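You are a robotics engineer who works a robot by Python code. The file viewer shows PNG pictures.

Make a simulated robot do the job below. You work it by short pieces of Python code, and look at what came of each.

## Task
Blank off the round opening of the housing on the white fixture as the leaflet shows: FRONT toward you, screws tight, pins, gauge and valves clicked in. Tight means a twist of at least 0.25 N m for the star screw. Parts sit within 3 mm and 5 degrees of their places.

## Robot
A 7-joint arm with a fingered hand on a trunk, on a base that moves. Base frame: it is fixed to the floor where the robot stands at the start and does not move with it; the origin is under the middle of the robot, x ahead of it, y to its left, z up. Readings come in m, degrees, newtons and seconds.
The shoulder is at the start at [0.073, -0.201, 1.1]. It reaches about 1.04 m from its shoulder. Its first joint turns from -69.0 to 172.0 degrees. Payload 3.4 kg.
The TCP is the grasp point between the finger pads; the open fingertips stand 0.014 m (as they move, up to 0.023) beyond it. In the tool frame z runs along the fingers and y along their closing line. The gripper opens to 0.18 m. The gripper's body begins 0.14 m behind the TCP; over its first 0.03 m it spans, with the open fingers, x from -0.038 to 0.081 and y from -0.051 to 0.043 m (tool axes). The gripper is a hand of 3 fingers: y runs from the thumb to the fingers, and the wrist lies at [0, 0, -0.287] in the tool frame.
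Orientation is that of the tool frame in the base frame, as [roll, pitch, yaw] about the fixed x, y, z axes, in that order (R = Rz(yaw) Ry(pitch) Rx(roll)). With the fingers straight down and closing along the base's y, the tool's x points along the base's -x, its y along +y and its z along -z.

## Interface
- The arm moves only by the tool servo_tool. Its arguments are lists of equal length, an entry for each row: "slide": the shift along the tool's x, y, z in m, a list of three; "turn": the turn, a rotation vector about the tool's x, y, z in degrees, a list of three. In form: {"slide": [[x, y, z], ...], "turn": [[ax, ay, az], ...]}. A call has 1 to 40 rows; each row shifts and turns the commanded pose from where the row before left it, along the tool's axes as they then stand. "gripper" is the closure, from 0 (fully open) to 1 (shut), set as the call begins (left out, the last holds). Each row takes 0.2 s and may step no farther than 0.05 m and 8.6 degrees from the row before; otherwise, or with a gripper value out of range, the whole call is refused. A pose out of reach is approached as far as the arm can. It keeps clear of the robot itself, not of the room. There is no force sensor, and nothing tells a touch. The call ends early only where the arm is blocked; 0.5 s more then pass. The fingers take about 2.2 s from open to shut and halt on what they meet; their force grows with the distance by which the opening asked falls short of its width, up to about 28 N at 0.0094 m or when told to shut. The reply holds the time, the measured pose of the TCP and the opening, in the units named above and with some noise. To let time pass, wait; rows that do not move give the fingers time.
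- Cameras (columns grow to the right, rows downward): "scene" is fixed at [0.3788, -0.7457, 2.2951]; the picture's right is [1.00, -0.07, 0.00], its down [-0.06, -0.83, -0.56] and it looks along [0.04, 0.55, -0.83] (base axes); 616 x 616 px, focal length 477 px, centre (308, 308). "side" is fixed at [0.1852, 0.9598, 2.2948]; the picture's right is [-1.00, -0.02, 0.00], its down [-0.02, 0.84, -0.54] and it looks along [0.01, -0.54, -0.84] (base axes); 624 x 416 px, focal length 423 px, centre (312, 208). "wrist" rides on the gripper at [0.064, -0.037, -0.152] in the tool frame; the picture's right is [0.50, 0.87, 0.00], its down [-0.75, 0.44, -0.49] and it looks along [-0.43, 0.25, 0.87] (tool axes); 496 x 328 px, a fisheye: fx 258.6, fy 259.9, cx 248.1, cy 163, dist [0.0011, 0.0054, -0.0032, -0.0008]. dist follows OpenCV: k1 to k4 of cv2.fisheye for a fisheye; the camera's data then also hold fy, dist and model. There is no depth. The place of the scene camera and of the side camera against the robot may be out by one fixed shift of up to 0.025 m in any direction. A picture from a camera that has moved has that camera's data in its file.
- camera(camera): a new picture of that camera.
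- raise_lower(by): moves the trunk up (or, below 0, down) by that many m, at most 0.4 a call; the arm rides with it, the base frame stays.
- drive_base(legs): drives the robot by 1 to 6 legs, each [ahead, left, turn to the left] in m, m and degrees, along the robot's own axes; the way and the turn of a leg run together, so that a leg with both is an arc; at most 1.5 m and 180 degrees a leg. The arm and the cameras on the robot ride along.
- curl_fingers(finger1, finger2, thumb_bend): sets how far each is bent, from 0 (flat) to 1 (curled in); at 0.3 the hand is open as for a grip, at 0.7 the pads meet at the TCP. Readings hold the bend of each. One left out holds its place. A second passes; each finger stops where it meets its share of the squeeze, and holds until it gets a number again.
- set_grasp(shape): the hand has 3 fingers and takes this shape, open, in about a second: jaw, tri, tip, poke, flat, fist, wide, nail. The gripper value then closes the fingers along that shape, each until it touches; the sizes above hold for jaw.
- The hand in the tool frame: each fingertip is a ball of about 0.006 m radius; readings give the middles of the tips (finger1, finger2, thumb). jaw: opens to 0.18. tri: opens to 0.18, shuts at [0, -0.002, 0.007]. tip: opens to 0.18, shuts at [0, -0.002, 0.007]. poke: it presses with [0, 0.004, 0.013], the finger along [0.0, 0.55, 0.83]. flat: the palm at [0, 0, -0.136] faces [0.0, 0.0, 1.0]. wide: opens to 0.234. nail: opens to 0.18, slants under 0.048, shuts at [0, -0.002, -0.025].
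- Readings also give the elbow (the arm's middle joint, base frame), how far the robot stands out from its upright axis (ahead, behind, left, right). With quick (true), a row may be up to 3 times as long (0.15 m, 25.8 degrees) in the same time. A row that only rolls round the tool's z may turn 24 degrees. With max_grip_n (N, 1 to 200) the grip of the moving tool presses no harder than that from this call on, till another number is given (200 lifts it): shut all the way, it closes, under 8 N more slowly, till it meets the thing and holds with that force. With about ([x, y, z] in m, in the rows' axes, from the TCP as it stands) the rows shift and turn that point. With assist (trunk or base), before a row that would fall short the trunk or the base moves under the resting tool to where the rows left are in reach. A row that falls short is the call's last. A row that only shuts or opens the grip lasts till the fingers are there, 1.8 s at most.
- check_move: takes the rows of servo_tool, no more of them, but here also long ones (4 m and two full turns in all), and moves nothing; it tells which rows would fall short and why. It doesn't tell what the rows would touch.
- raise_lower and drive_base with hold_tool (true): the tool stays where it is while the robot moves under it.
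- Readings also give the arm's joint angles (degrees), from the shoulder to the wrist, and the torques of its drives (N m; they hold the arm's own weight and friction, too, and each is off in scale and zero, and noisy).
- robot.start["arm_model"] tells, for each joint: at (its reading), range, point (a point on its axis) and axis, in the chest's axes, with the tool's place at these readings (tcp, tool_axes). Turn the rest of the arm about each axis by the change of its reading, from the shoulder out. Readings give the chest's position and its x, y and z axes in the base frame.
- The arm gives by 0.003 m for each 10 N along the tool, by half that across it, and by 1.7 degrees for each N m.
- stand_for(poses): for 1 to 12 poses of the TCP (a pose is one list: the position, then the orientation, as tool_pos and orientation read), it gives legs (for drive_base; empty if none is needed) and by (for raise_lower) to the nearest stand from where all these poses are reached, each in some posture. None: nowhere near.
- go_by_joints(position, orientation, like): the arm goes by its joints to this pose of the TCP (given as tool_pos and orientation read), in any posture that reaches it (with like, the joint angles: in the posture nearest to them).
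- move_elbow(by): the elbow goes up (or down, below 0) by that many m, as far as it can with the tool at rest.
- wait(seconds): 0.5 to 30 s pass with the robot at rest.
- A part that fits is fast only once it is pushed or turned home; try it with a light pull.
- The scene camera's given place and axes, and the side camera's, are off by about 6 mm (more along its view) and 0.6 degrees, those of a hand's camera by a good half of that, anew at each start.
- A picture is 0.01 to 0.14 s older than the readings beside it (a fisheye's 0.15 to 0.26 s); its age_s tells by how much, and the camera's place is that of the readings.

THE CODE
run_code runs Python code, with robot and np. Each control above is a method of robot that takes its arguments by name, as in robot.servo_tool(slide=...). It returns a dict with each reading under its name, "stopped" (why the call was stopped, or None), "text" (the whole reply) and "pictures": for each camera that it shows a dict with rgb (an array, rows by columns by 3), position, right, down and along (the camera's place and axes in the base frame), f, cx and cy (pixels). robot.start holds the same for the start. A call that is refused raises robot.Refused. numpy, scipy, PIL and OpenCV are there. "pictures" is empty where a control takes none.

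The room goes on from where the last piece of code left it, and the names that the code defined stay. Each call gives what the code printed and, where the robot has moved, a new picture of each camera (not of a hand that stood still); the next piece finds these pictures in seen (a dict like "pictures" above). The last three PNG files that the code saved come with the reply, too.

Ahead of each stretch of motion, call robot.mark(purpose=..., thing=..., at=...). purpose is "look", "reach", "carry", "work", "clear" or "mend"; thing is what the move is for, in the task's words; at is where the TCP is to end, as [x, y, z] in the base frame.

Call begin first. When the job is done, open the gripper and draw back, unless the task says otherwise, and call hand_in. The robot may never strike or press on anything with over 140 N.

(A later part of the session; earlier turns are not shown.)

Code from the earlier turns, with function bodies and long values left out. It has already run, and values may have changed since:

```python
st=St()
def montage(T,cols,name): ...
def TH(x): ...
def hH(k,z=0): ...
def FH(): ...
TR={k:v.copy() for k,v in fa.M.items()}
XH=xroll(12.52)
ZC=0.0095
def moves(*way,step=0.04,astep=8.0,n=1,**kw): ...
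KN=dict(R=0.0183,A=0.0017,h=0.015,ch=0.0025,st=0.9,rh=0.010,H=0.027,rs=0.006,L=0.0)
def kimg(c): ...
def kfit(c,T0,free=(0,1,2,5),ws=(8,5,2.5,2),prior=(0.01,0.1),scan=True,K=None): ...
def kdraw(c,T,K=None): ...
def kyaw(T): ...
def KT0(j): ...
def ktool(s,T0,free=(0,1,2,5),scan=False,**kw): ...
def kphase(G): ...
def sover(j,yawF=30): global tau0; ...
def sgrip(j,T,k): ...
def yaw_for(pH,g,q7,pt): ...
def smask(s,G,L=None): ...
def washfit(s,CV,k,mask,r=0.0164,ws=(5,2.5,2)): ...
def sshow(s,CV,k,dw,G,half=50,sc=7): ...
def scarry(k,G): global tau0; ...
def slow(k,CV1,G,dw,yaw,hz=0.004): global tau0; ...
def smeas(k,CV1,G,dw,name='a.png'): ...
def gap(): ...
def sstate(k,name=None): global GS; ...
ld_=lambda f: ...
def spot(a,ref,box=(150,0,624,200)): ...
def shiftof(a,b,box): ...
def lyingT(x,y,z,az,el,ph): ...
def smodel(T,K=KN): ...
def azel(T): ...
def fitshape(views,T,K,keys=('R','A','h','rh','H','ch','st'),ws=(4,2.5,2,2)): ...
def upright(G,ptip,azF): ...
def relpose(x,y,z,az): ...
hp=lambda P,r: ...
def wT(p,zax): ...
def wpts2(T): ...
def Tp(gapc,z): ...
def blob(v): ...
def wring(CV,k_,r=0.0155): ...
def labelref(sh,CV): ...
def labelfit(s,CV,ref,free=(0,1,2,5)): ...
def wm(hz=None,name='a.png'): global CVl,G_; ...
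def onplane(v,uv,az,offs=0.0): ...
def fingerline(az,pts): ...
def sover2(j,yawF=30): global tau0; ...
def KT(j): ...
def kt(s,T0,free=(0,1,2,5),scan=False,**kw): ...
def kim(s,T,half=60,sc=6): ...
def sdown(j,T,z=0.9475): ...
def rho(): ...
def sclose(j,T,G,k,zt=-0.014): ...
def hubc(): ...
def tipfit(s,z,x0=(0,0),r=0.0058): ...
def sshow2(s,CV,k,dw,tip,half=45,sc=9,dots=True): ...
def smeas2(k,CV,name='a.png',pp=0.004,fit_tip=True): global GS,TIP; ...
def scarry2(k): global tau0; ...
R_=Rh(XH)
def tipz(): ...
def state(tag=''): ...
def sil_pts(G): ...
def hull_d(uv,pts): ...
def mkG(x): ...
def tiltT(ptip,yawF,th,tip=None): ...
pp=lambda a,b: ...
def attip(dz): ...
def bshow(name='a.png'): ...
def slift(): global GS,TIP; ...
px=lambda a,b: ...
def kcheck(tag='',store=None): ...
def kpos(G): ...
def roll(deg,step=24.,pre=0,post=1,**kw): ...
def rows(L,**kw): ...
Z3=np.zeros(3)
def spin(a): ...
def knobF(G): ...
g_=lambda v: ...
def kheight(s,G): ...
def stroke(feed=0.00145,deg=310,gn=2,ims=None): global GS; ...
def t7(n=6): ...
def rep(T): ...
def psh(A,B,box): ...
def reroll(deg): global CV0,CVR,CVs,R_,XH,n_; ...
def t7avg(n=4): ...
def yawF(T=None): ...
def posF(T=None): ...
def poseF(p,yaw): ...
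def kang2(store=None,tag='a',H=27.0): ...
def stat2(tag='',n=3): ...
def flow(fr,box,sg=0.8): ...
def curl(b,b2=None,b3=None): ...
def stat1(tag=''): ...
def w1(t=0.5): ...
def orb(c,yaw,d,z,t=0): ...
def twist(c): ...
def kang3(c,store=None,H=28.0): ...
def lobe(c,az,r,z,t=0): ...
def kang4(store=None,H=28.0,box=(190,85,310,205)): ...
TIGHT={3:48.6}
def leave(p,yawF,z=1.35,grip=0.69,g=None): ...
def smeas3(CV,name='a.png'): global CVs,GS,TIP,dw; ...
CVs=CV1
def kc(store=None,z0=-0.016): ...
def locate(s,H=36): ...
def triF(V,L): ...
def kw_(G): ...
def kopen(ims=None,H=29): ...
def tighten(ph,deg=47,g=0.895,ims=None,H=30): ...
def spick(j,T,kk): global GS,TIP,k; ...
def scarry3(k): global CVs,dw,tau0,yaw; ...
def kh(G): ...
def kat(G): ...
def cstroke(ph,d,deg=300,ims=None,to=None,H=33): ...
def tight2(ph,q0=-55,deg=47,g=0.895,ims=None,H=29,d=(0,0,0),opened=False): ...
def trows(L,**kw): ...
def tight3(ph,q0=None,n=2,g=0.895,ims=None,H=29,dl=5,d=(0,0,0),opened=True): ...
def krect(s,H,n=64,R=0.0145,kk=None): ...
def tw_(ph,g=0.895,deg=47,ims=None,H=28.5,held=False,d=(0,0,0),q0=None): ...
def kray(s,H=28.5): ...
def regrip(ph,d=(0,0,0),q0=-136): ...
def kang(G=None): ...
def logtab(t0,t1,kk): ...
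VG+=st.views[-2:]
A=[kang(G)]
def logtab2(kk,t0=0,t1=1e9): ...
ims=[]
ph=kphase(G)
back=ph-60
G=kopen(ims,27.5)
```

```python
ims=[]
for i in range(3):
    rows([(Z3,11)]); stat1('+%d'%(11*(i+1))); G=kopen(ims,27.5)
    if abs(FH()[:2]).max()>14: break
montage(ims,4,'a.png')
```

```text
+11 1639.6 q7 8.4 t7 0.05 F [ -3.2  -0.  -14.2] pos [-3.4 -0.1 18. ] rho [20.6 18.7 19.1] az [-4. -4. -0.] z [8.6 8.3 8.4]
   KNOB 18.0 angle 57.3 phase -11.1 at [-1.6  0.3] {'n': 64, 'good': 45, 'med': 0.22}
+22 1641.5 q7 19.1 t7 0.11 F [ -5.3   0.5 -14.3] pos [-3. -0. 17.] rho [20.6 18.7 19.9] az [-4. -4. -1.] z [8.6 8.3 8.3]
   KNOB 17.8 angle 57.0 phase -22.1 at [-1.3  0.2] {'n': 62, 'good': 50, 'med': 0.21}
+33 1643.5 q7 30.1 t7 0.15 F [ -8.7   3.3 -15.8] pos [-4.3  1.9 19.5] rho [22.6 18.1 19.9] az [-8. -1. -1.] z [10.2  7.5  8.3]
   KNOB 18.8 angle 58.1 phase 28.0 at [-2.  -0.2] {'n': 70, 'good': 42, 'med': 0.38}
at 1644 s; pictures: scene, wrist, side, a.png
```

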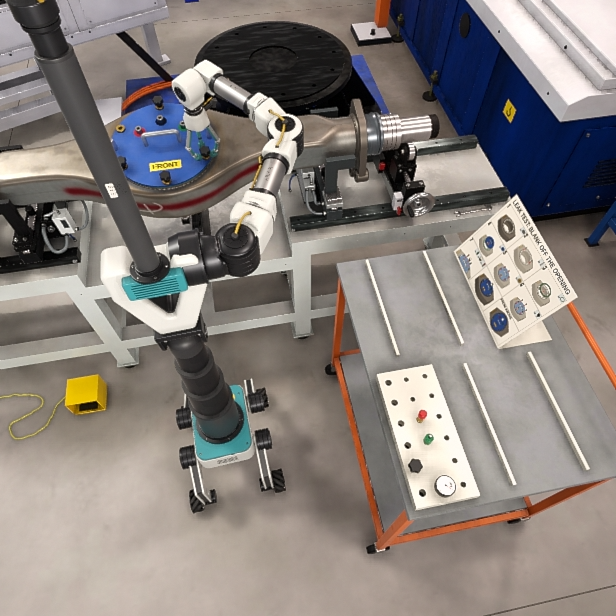

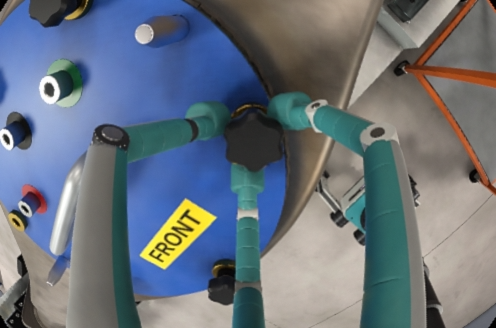

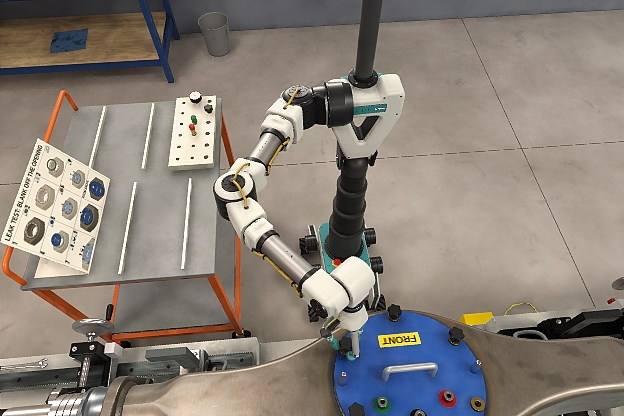

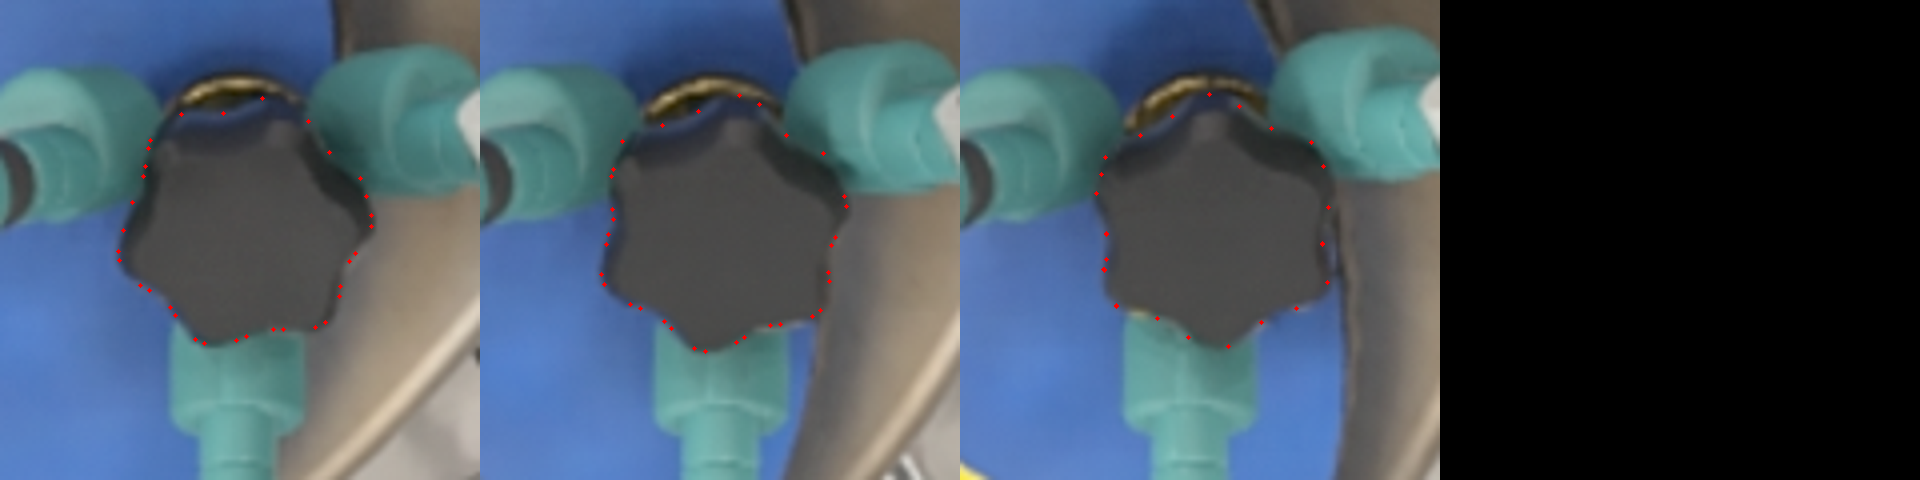

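```python
ims=[]
rows([(Z3,0),((0,0,-0.004),0),((0,0,-0.0048),0),(Z3,0)],gripper=0.76); G=kopen(ims,27.5); A.append(kang(G)); print(posF())
for i in range(2):
    G=tw_(kphase(G),q0=-20,ims=ims,H=27.5,deg=42); A.append(kang(G)); sp=(A[-1]-A[-2]+15)%60-15; print('  step',round(sp,1))
    if abs(FH()).max()>12: break
montage(ims,4,'a.png')
```

```text
KNOB 18.8 angle 57.8 phase 27.7 at [-0.9  0.9] {'n': 100, 'good': 85, 'med': 0.15}
[-1.8179  0.0148 12.5179]
twist 1653.0 q7 38.9 t7 0.32 F [ -9.9   4.3 -13.2] pos [-6.2  0.9  9.4] rho [18.7  7.8 13.1] az [-19.  -2.   1.] z [5.3 4.6 5.9]
   KNOB 32.0 angle 10.9 phase -28.8 at [-0.9  0.2] {'n': 107, 'good': 80, 'med': 0.26}
  step 13.2
twist 1659.3 q7 -8.1 t7 0.22 F [-4.8 -1.9 -9.7] pos [-4.1 -0.5  9.7] rho [14.7 13.7 14.4] az [-13.   0.  -0.] z [4.5 5.6 5.8]
   KNOB 48.2 angle 27.1 phase -25.7 at [-1.6 -0.9] {'n': 99, 'good': 56, 'med': 0.44}
  step 16.3
at 1661 s; pictures: scene, wrist, side, a.png
```

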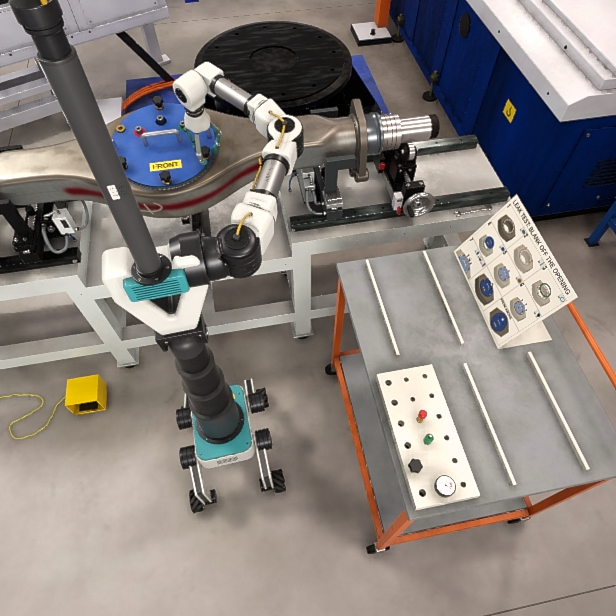

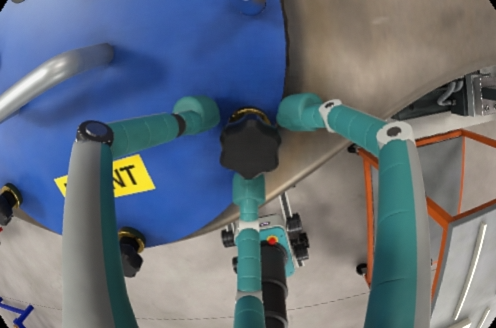

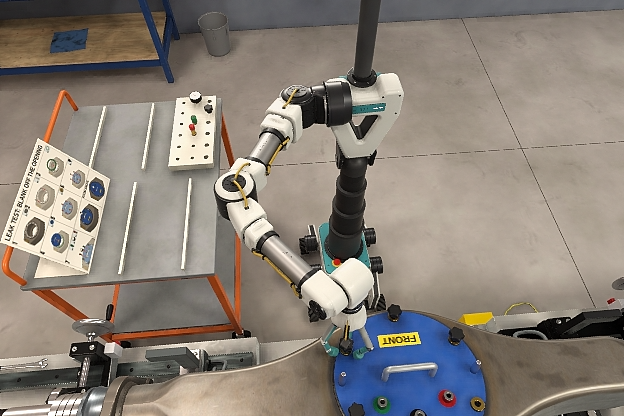

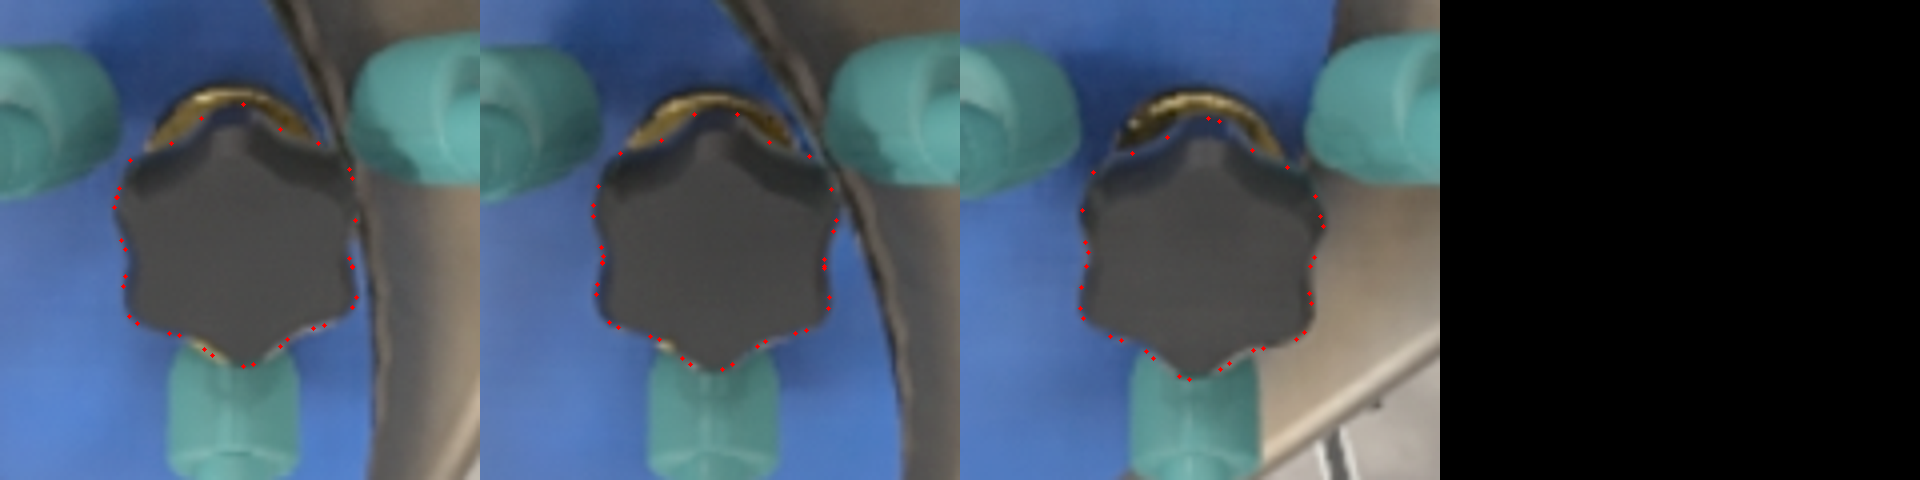

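```python
ims=[]; still=0
for i in range(4):
    G=tw_(kphase(G),q0=-20,ims=ims,H=27.5,deg=42); A.append(kang(G)); sp=(A[-1]-A[-2]+15)%60-15; print('  step',round(sp,1))
    still=still+1 if abs(sp)<2 else 0
    if abs(FH()).max()>12 or still==2 or sp<-3: break
montage(ims,4,'a.png')
```

```text
twist 1666.0 q7 8.8 t7 0.25 F [ -9.3   2.  -14.6] pos [-4.6  0.8  7.7] rho [16.6  8.1 10.6] az [-17.  19.   1.] z [5.8 4.2 5. ]
   KNOB 53.7 angle 33.0 phase 23.8 at [-1.3  0.3] {'n': 86, 'good': 66, 'med': 0.28}
  step 5.5
twist 1672.3 q7 14.7 t7 -0.02 F [-3.7  0.2 -7.3] pos [-1.  -0.1 10. ] rho [15.4 14.7 15.1] az [ 3. -1.  1.] z [7.1 7.5 7.4]
   KNOB 49.7 angle 28.7 phase 13.7 at [-0.5  1. ] {'n': 86, 'good': 74, 'med': 0.21}
  step -4.1
at 1674 s; pictures: scene, wrist, side, a.png
```

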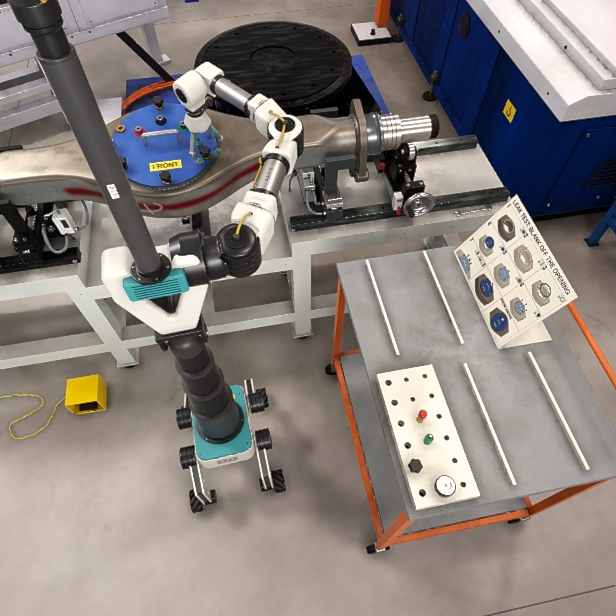

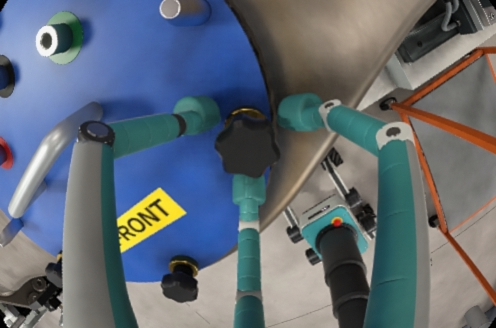

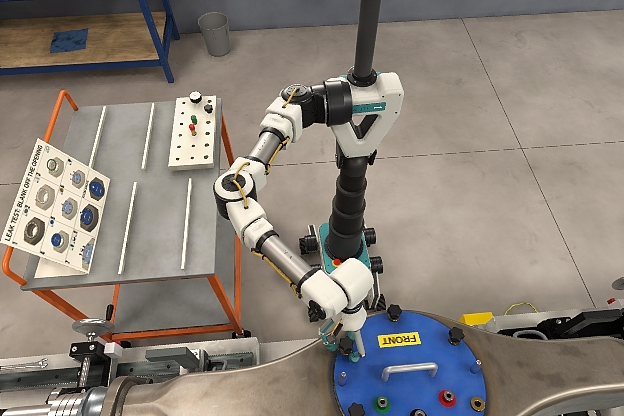

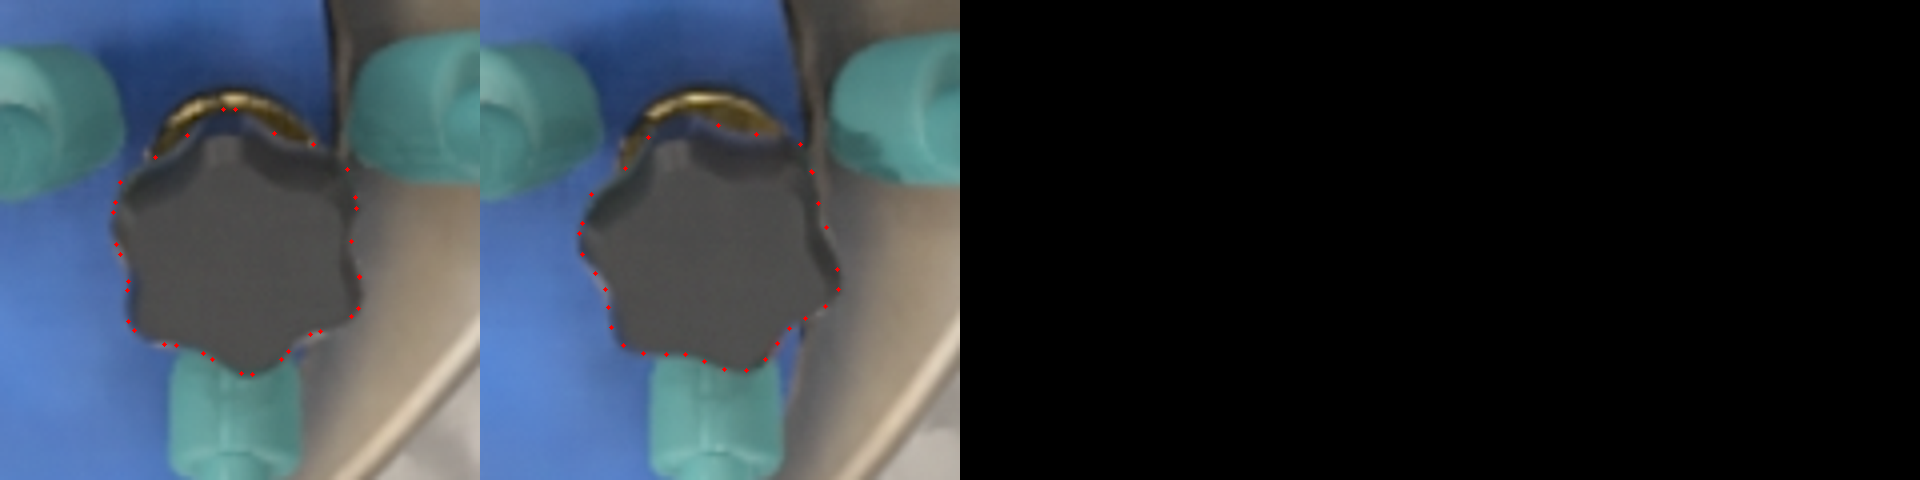

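```python
ims=[]
for i in range(2):
    G=tw_(kphase(G),q0=-20,ims=ims,H=27.5,deg=35); A.append(kang(G)); sp=(A[-1]-A[-2]+15)%60-15; print('  step',round(sp,1))
    if abs(FH()).max()>12 or sp<5: break
montage(ims,4,'a.png')
```

```text
twist 1678.3 q7 2.6 t7 0.28 F [ -7.7   0.2 -12. ] pos [-5.3  0.   9.1] rho [15.9 13.4 13.5] az [-14.   2.  -3.] z [5.9 6.1 6.7]
   KNOB 54.2 angle 33.1 phase 29.4 at [-1.7  0.3] {'n': 111, 'good': 62, 'med': 0.44}
  step 4.5
at 1680 s; pictures: scene, wrist, side, a.png
```

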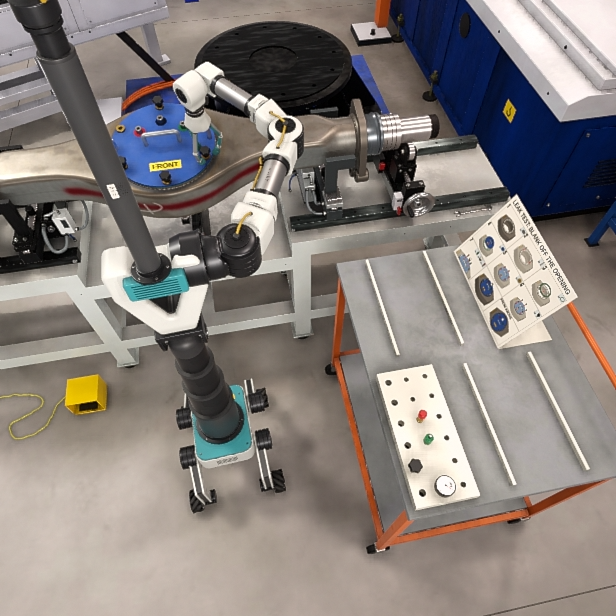

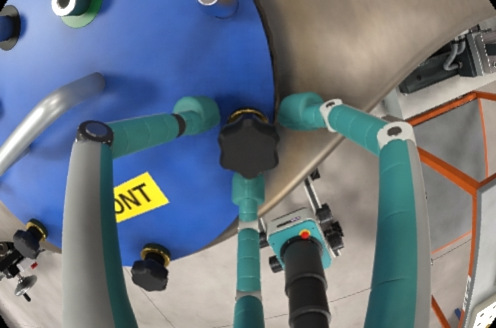

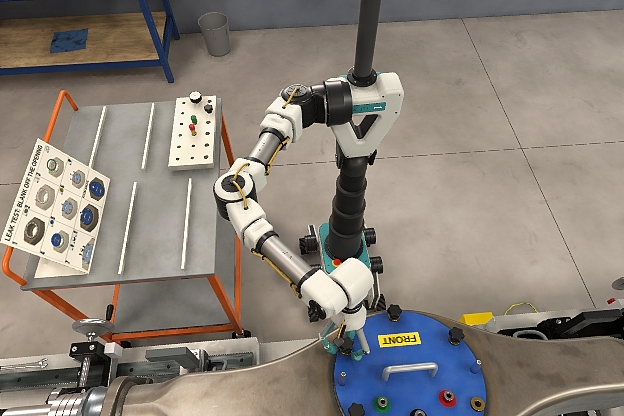

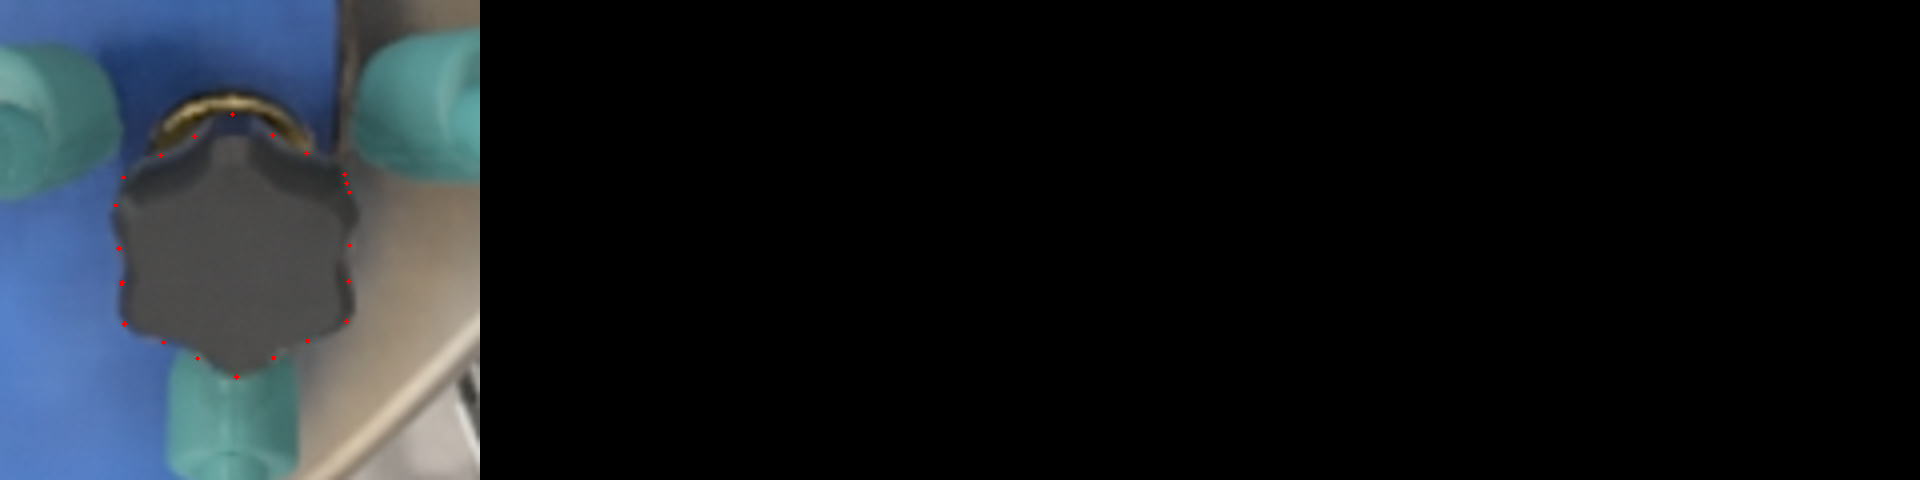

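```python
TIGHT[11]=54.0
ok=leave(TR['s1b'],101)
if ok: T,G=sover2('1b',101)
```

```text
q7 4.0 -155.0 err 0.0 end [0.155 0.591 1.35 ]
base F [-0.0355 -1.143 ] 10.43 None
knob vs map [ 3.1  0.8 -2.9] in tool [ 0.4  2.6 24.8] phase 1.1 {'n': 130, 'good': 127, 'med': 0.13} [83.2, 40.1, -96.3, 72.0, -92.0, 78.2, -148.2]
at 1692 s; pictures: scene, wrist, side, a.png
```

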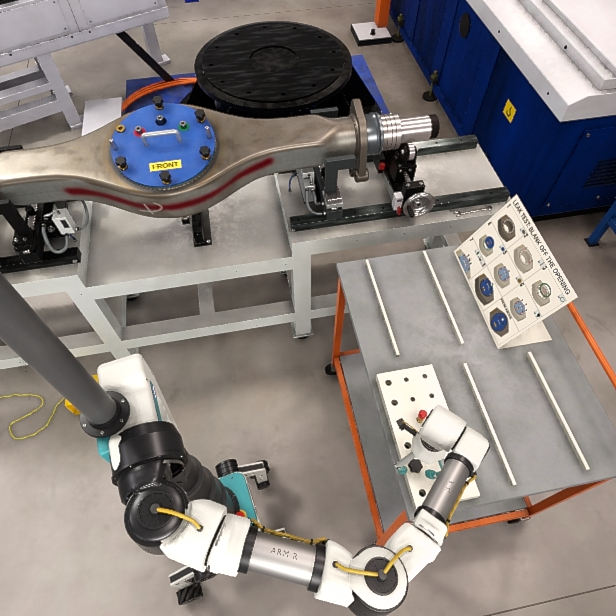

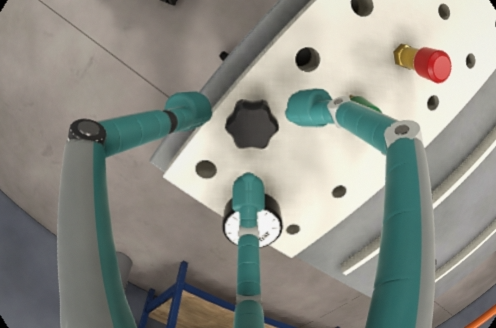

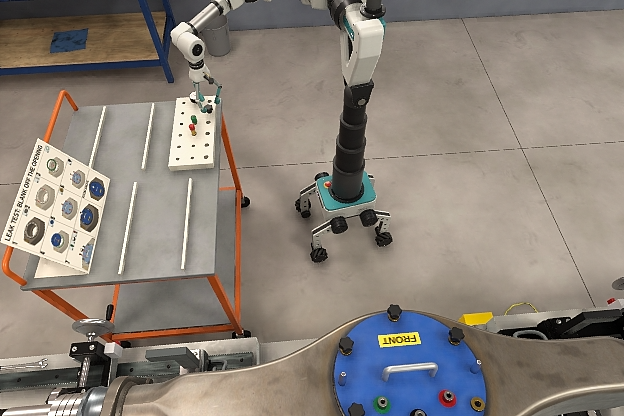

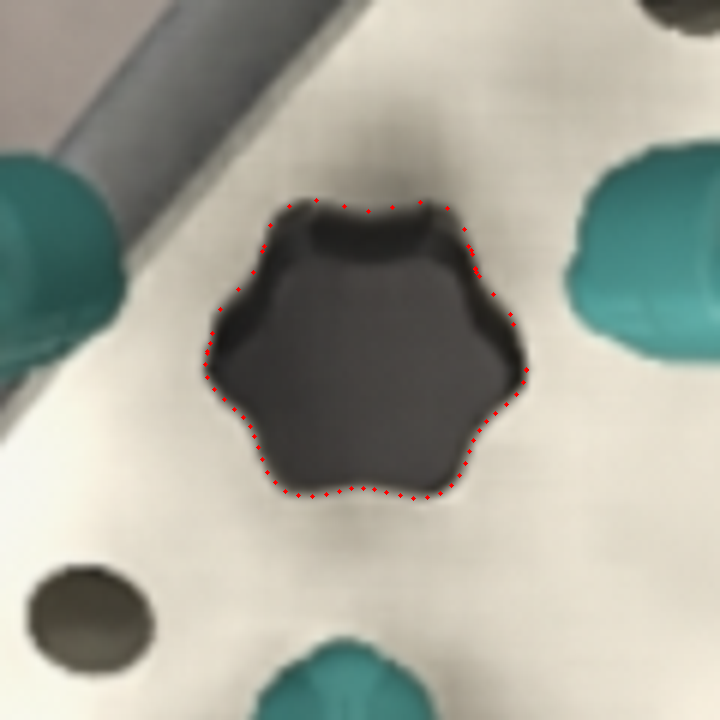

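```python
VG.append(st.views[-1])
print({k_:np.round(v,4) for k_,v in TR.items() if k_[0] not in 'swp' or k_=='s1b'})
p=T[:2,3]; print('gauge',np.linalg.norm(p-[0.745,-0.489]),'green',np.linalg.norm(p-[0.731,-0.357]))
# f2's outer side from the wrist picture of the pick of s6 is not needed: distal link slope at this opening
print(st.r['fingertips'])
```

```text
{'cov front hole': array([ 0.8713, -0.3077,  0.9272]), 'cov back hole': array([ 1.204 , -0.2696,  0.9272]), 'cov L pin': array([ 1.0186, -0.1223,  0.9272]), 'cov R pin': array([ 1.0567, -0.455 ,  0.9272]), 'cov L60': array([ 0.9379, -0.1541,  0.9272]), 'cov L120': array([ 1.1043, -0.135 ,  0.9272]), 'cov R60': array([ 0.971 , -0.4423,  0.9272]), 'cov R120': array([ 1.1374, -0.4232,  0.9272]), 'g0': array([0.6208, 0.1251, 0.9234]), 'g1': array([ 0.7205, -0.0094,  0.9234]), 'g2': array([ 0.8062, -0.0222,  0.9234]), 'g3': array([0.8868, 0.0096, 0.9234]), 'g4': array([0.9535, 0.1633, 0.9234]), 'g5': array([0.8538, 0.2978, 0.9234]), 'g6': array([0.7681, 0.3106, 0.9234]), 'g7': array([0.6874, 0.2788, 0.9234]), 'red': array([ 0.7222, -0.2918,  0.9878]), 's1b': array([ 0.6776, -0.4273,  0.96  ])}
gauge 0.08965477234505702 green 0.08576774547863443
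[[0.0299, 0.0165, 0.0066], [-0.0296, 0.0167, 0.0075], [-0.0004, -0.0347, 0.0071]]
at 1692 s; pictures: none, as the robot has not moved
```

```python
ok=spick('1b',T,5); print(ok)
VG+=st.views[-2:]
if ok:
    res=scarry3(5)
    if res is not None: e,eK=res
```

```text
at: in tool [  0.1  -1.3 -13.8] 1.5 {'n': 105, 'good': 93, 'med': 0.21} [ 0.   0.1 -0.1]
[18.  20.  18.6] [ 0.5  0.  -1.6] 0.0282
lifted 0.0282 [17.5 18.6 18.6] [ 0.4  0.4 -2.6]
knob [  0.3   1.2 -17.5] 0.5 {'n': 74, 'good': 59, 'med': 0.23} tip [ 3.3  0.  37.5] 7.7 hub [-0.6 -0.4]
[ -0.1   1.4 -16.8] {'n': 70, 'good': 61, 'med': 0.17}
[ 3.1     0.2    38.2207] 7.7
True
yaw 200.2
[17.9 18.  18.6] [108.2, 23.8, -89.6, 62.8, -87.5, 94.9, -159.5]
base F [-0.1954 -0.63  ] 91.73 None
[104.9, 24.3, -90.4, 65.6, -89.0, 91.5, -157.3]
  cover [0.7 2.5 0.1] turn 0.1 n [77] med 0.06
  knob [ -0.7   1.2 -17.5] 1.5 {'n': 74, 'good': 61, 'med': 0.19} tip [ 1.3  3.2 37.5] 6.9 rho [18.3 18.1 17.7] | washer [ 0.5 -0.9  0. ] {'n': 43, 'r': 16.1, 'med': 0.15} | tip off [ 2.7  3.7 24.7] knob off [ 5.2  2.4 79.7]
at 1705 s; pictures: scene, wrist, side, a.png
```

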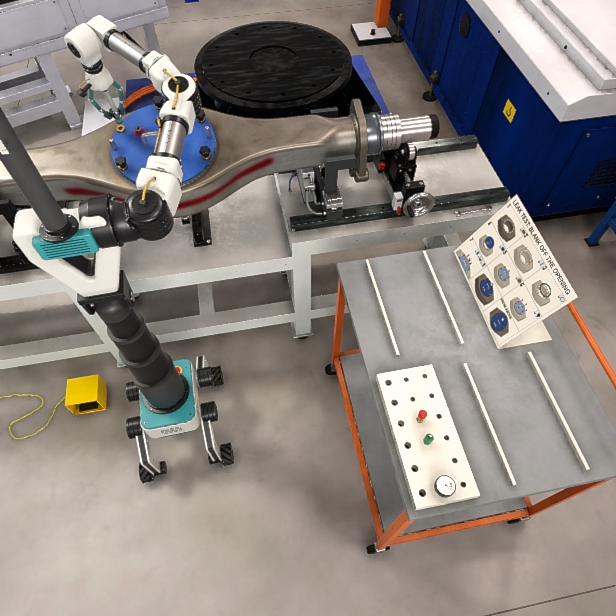

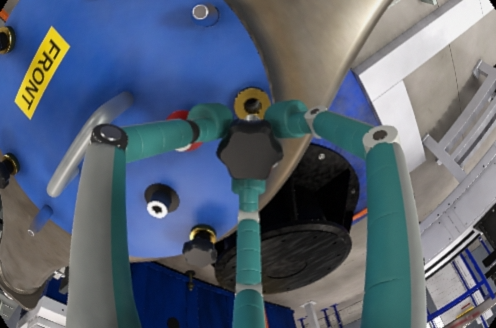

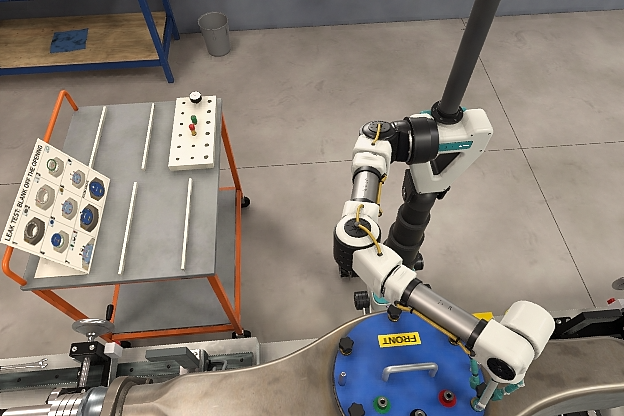

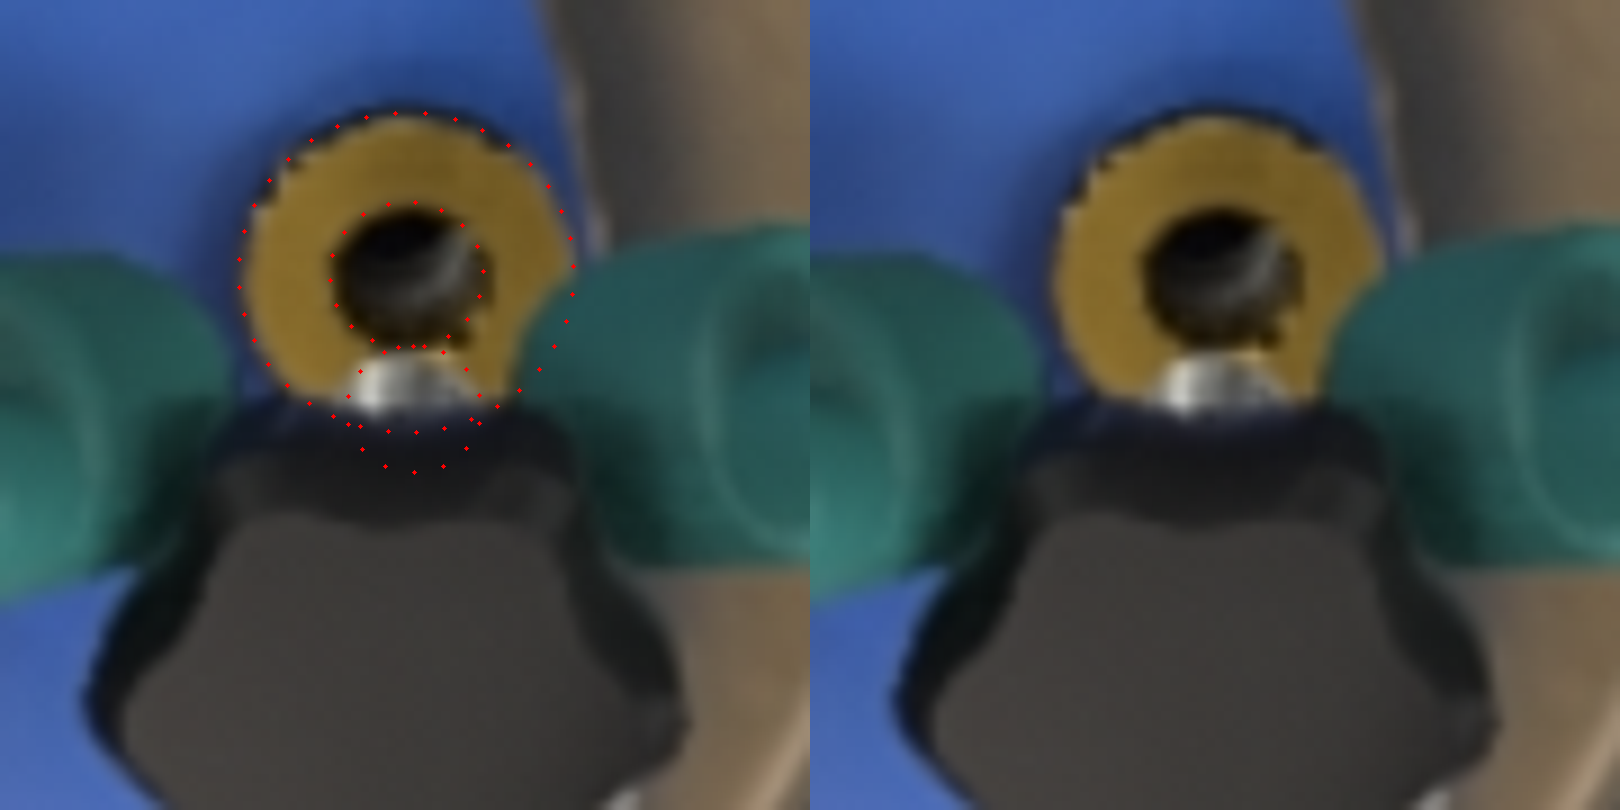

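```python
T1=st.T.copy(); T1[:3,3]+=R_@np.array([-0.003,-0.0032,0.005-e[2]]); moves(T1,step=0.011,n=3); e,eK=smeas3(CVs); stat1()
```

```text
cover [-0.8  3.3  0.3] turn 0.1 n [72] med 0.09
  knob [ -0.8   1.6 -16.8] 0.5 {'n': 76, 'good': 57, 'med': 0.24} tip [ 0.2  2.6 38.2] 7.8 rho [17.4 18.1 16.3] | washer [ 0.6 -0.5  0. ] {'n': 28, 'r': 16.27, 'med': 0.14} | tip off [1.7 1.3 4. ] knob off [ 2.9  0.6 59. ]
 1706.3 q7 -156.7 t7 -0.03 F [0.6 0.  0.2] pos [ 1.2 -1.2 43.8] rho [17.4 18.1 16.3] az [-0.  3. -1.] z [6.4 7.2 7. ]
at 1706 s; pictures: scene, wrist, side, a.png
```

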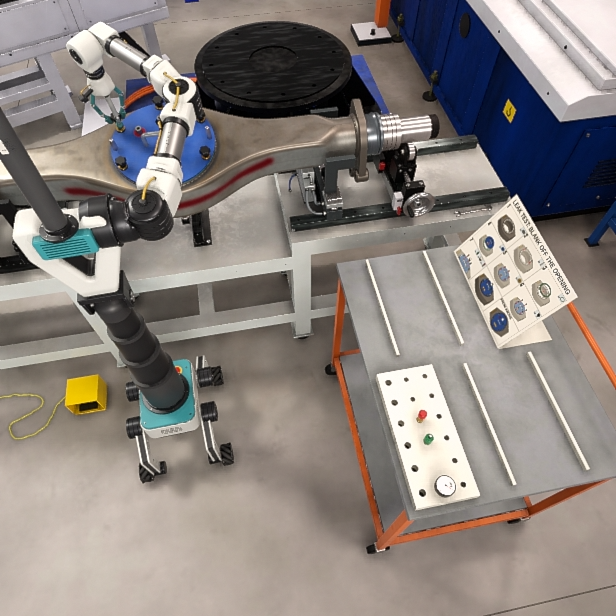

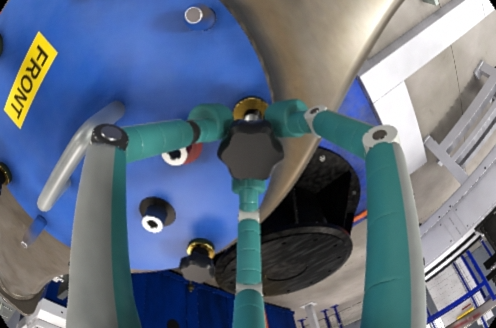

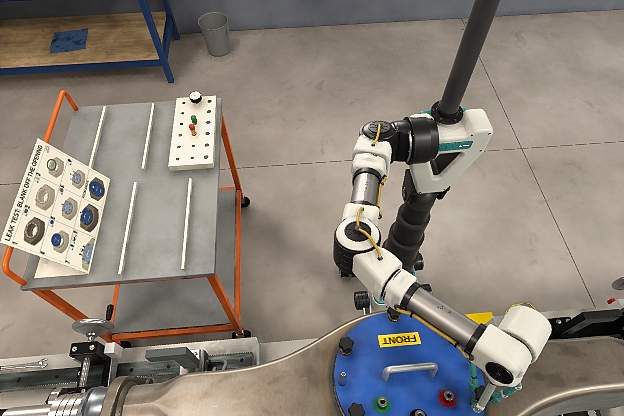

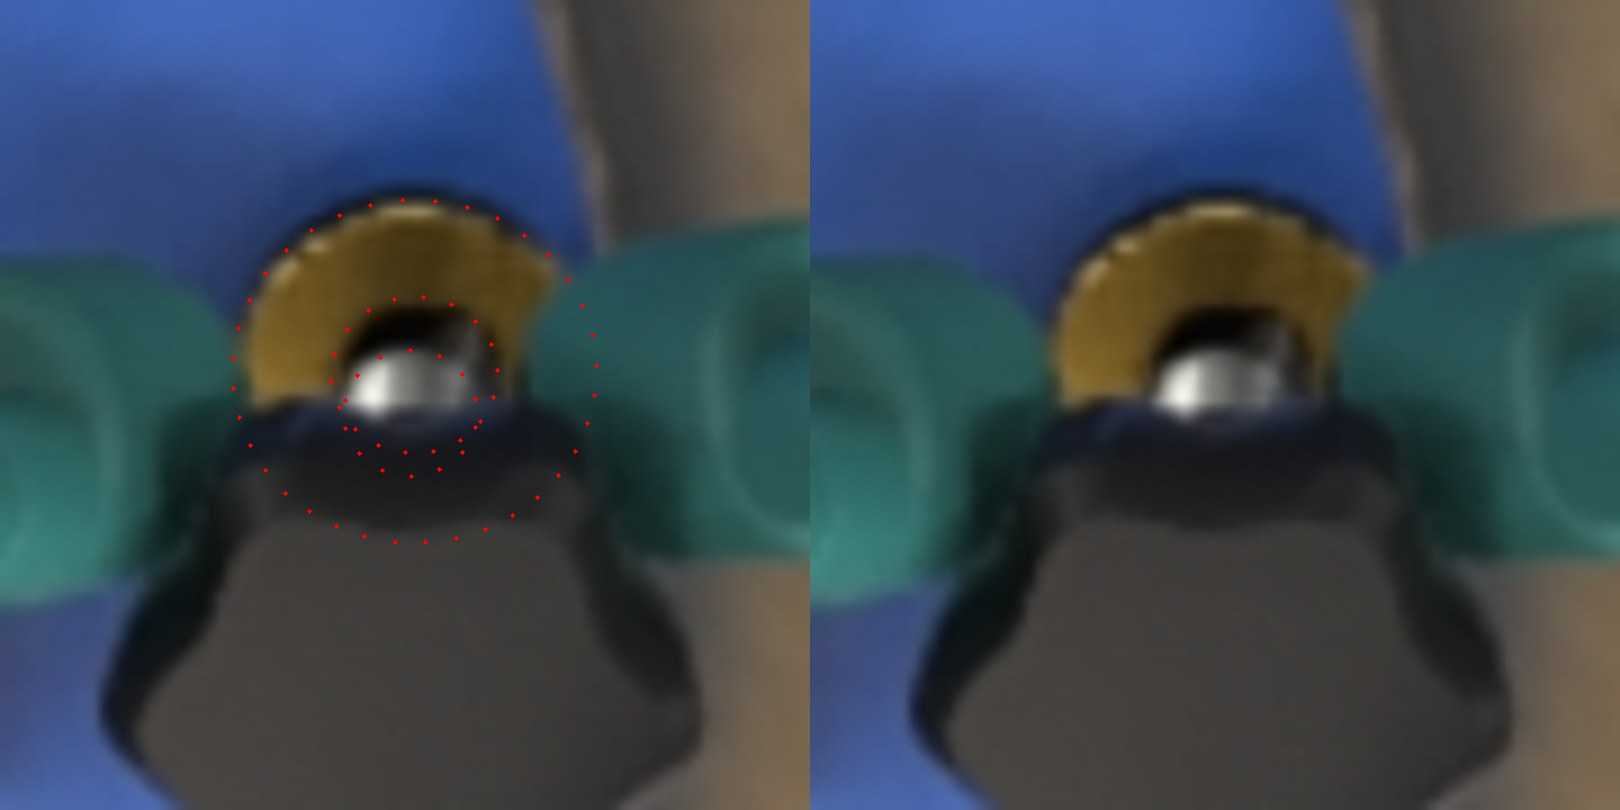

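```python
ims=[]
rows([((-0.0017,-0.0012,-0.001),0),((0,0,-0.002),0),((0,0,-0.003),0),((0,0,-0.003),0),(Z3,0),(Z3,0),(Z3,0)]); stat1(); G=kc(ims)
if G[2,3]>-0.0195 and kc.e[2]<0.052:
    dx=np.array([0.0,0.0018])-kc.e[:2]; dx=np.clip(dx,-0.0028,0.0028); dz=0.0375-kc.e[2]
    rows([((dx[0]/2,dx[1]/2,dz*0.24),0)]*2+[((0,0,dz*0.24),0),((0,0,dz*0.16),0),((0,0,dz*0.12),0)]+[(Z3,0)]*3); stat1(); G=kc(ims)
montage(ims,2,'a.png')
```

```text
1707.7 q7 -156.4 t7 0.01 F [ 0.6 -0.   1. ] pos [-2.  -2.7 33.8] rho [17.4 18.1 16.3] az [-0.  3. -1.] z [6.4 7.2 7. ]
   knob [ -0.7   2.  -16.7] 2.2 {'n': 76, 'good': 59, 'med': 0.23} off [ 0.9 -0.2 49.9] rho [17.4 18.1 16.3]
 1710.6 q7 -156.5 t7 0.07 F [ 1.5  0.8 -1.1] pos [-2.8 -1.4 20.9] rho [16.1 18.6 15.9] az [1. 1. 0.] z [6.7 8.5 8.2]
   knob [ -4.    1.  -14.5] 0.5 {'n': 67, 'good': 50, 'med': 0.17} off [ 3.5  2.1 35.3] rho [16.1 18.6 15.9]
at 1711 s; pictures: scene, wrist, side, a.png
```

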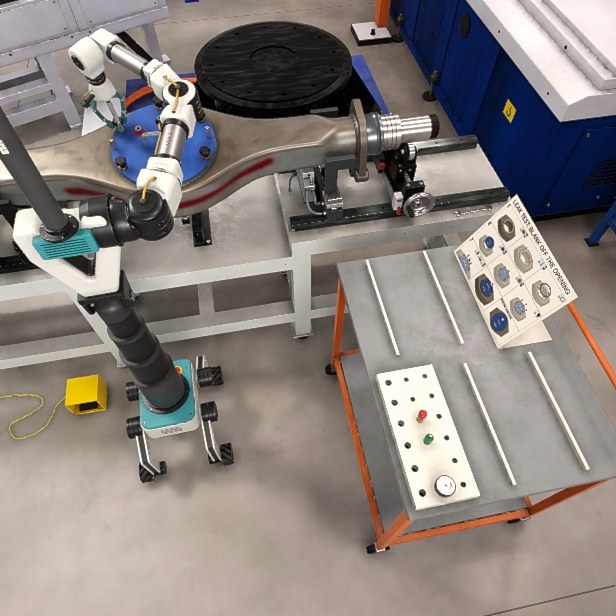

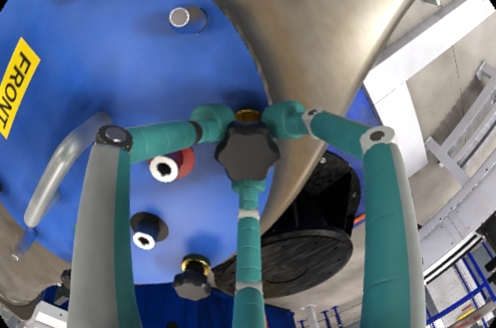

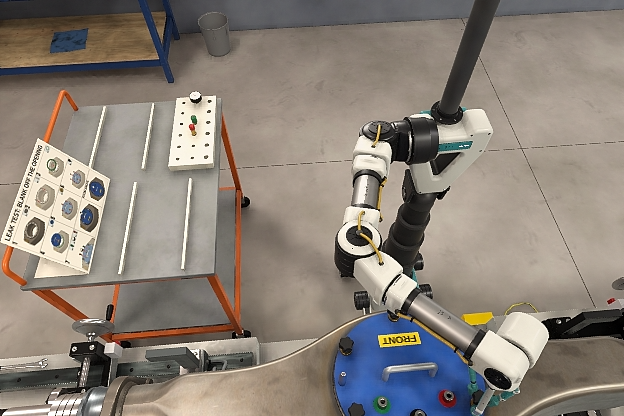

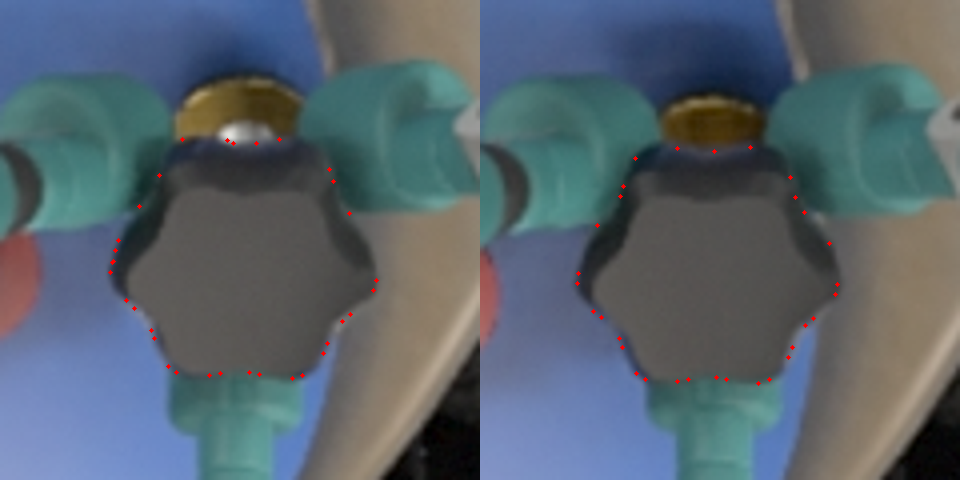

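```python
robot.mark(purpose='work',thing='star screw',at=[round(float(x),3) for x in st.T[:3,3]]); print(posF()); G2=kopen(ims,H=38)
rows([((0.0013,0.0012,-0.0006),4)]+spin(92)+[(Z3,0)]); stat1(); G=kc(ims); G2=kopen(ims,H=37); montage(ims[-3:],3,'a.png')
```

```text
[-2.7816 -1.7237 21.0864]
   KNOB 40.5 angle 24.0 phase 0.5 at [-0.7 -0.6] {'n': 58, 'good': 51, 'med': 0.23}
 1712.5 q7 -61.2 t7 0.01 F [-0.4  0.1 -4.3] pos [-1.5 -1.1 19.1] rho [16.6 16.  15.8] az [1. 2. 1.] z [6.9 6.3 6.3]
   knob [  0.6   0.9 -17.5] -15.1 {'n': 50, 'good': 49, 'med': 0.19} off [ 2.2  1.8 37.6] rho [16.6 16.  15.8]
   KNOB 1.0 angle 44.2 phase -14.6 at [-0.7 -0.2] {'n': 61, 'good': 48, 'med': 0.16}
at 1712 s; pictures: scene, wrist, side, a.png
```

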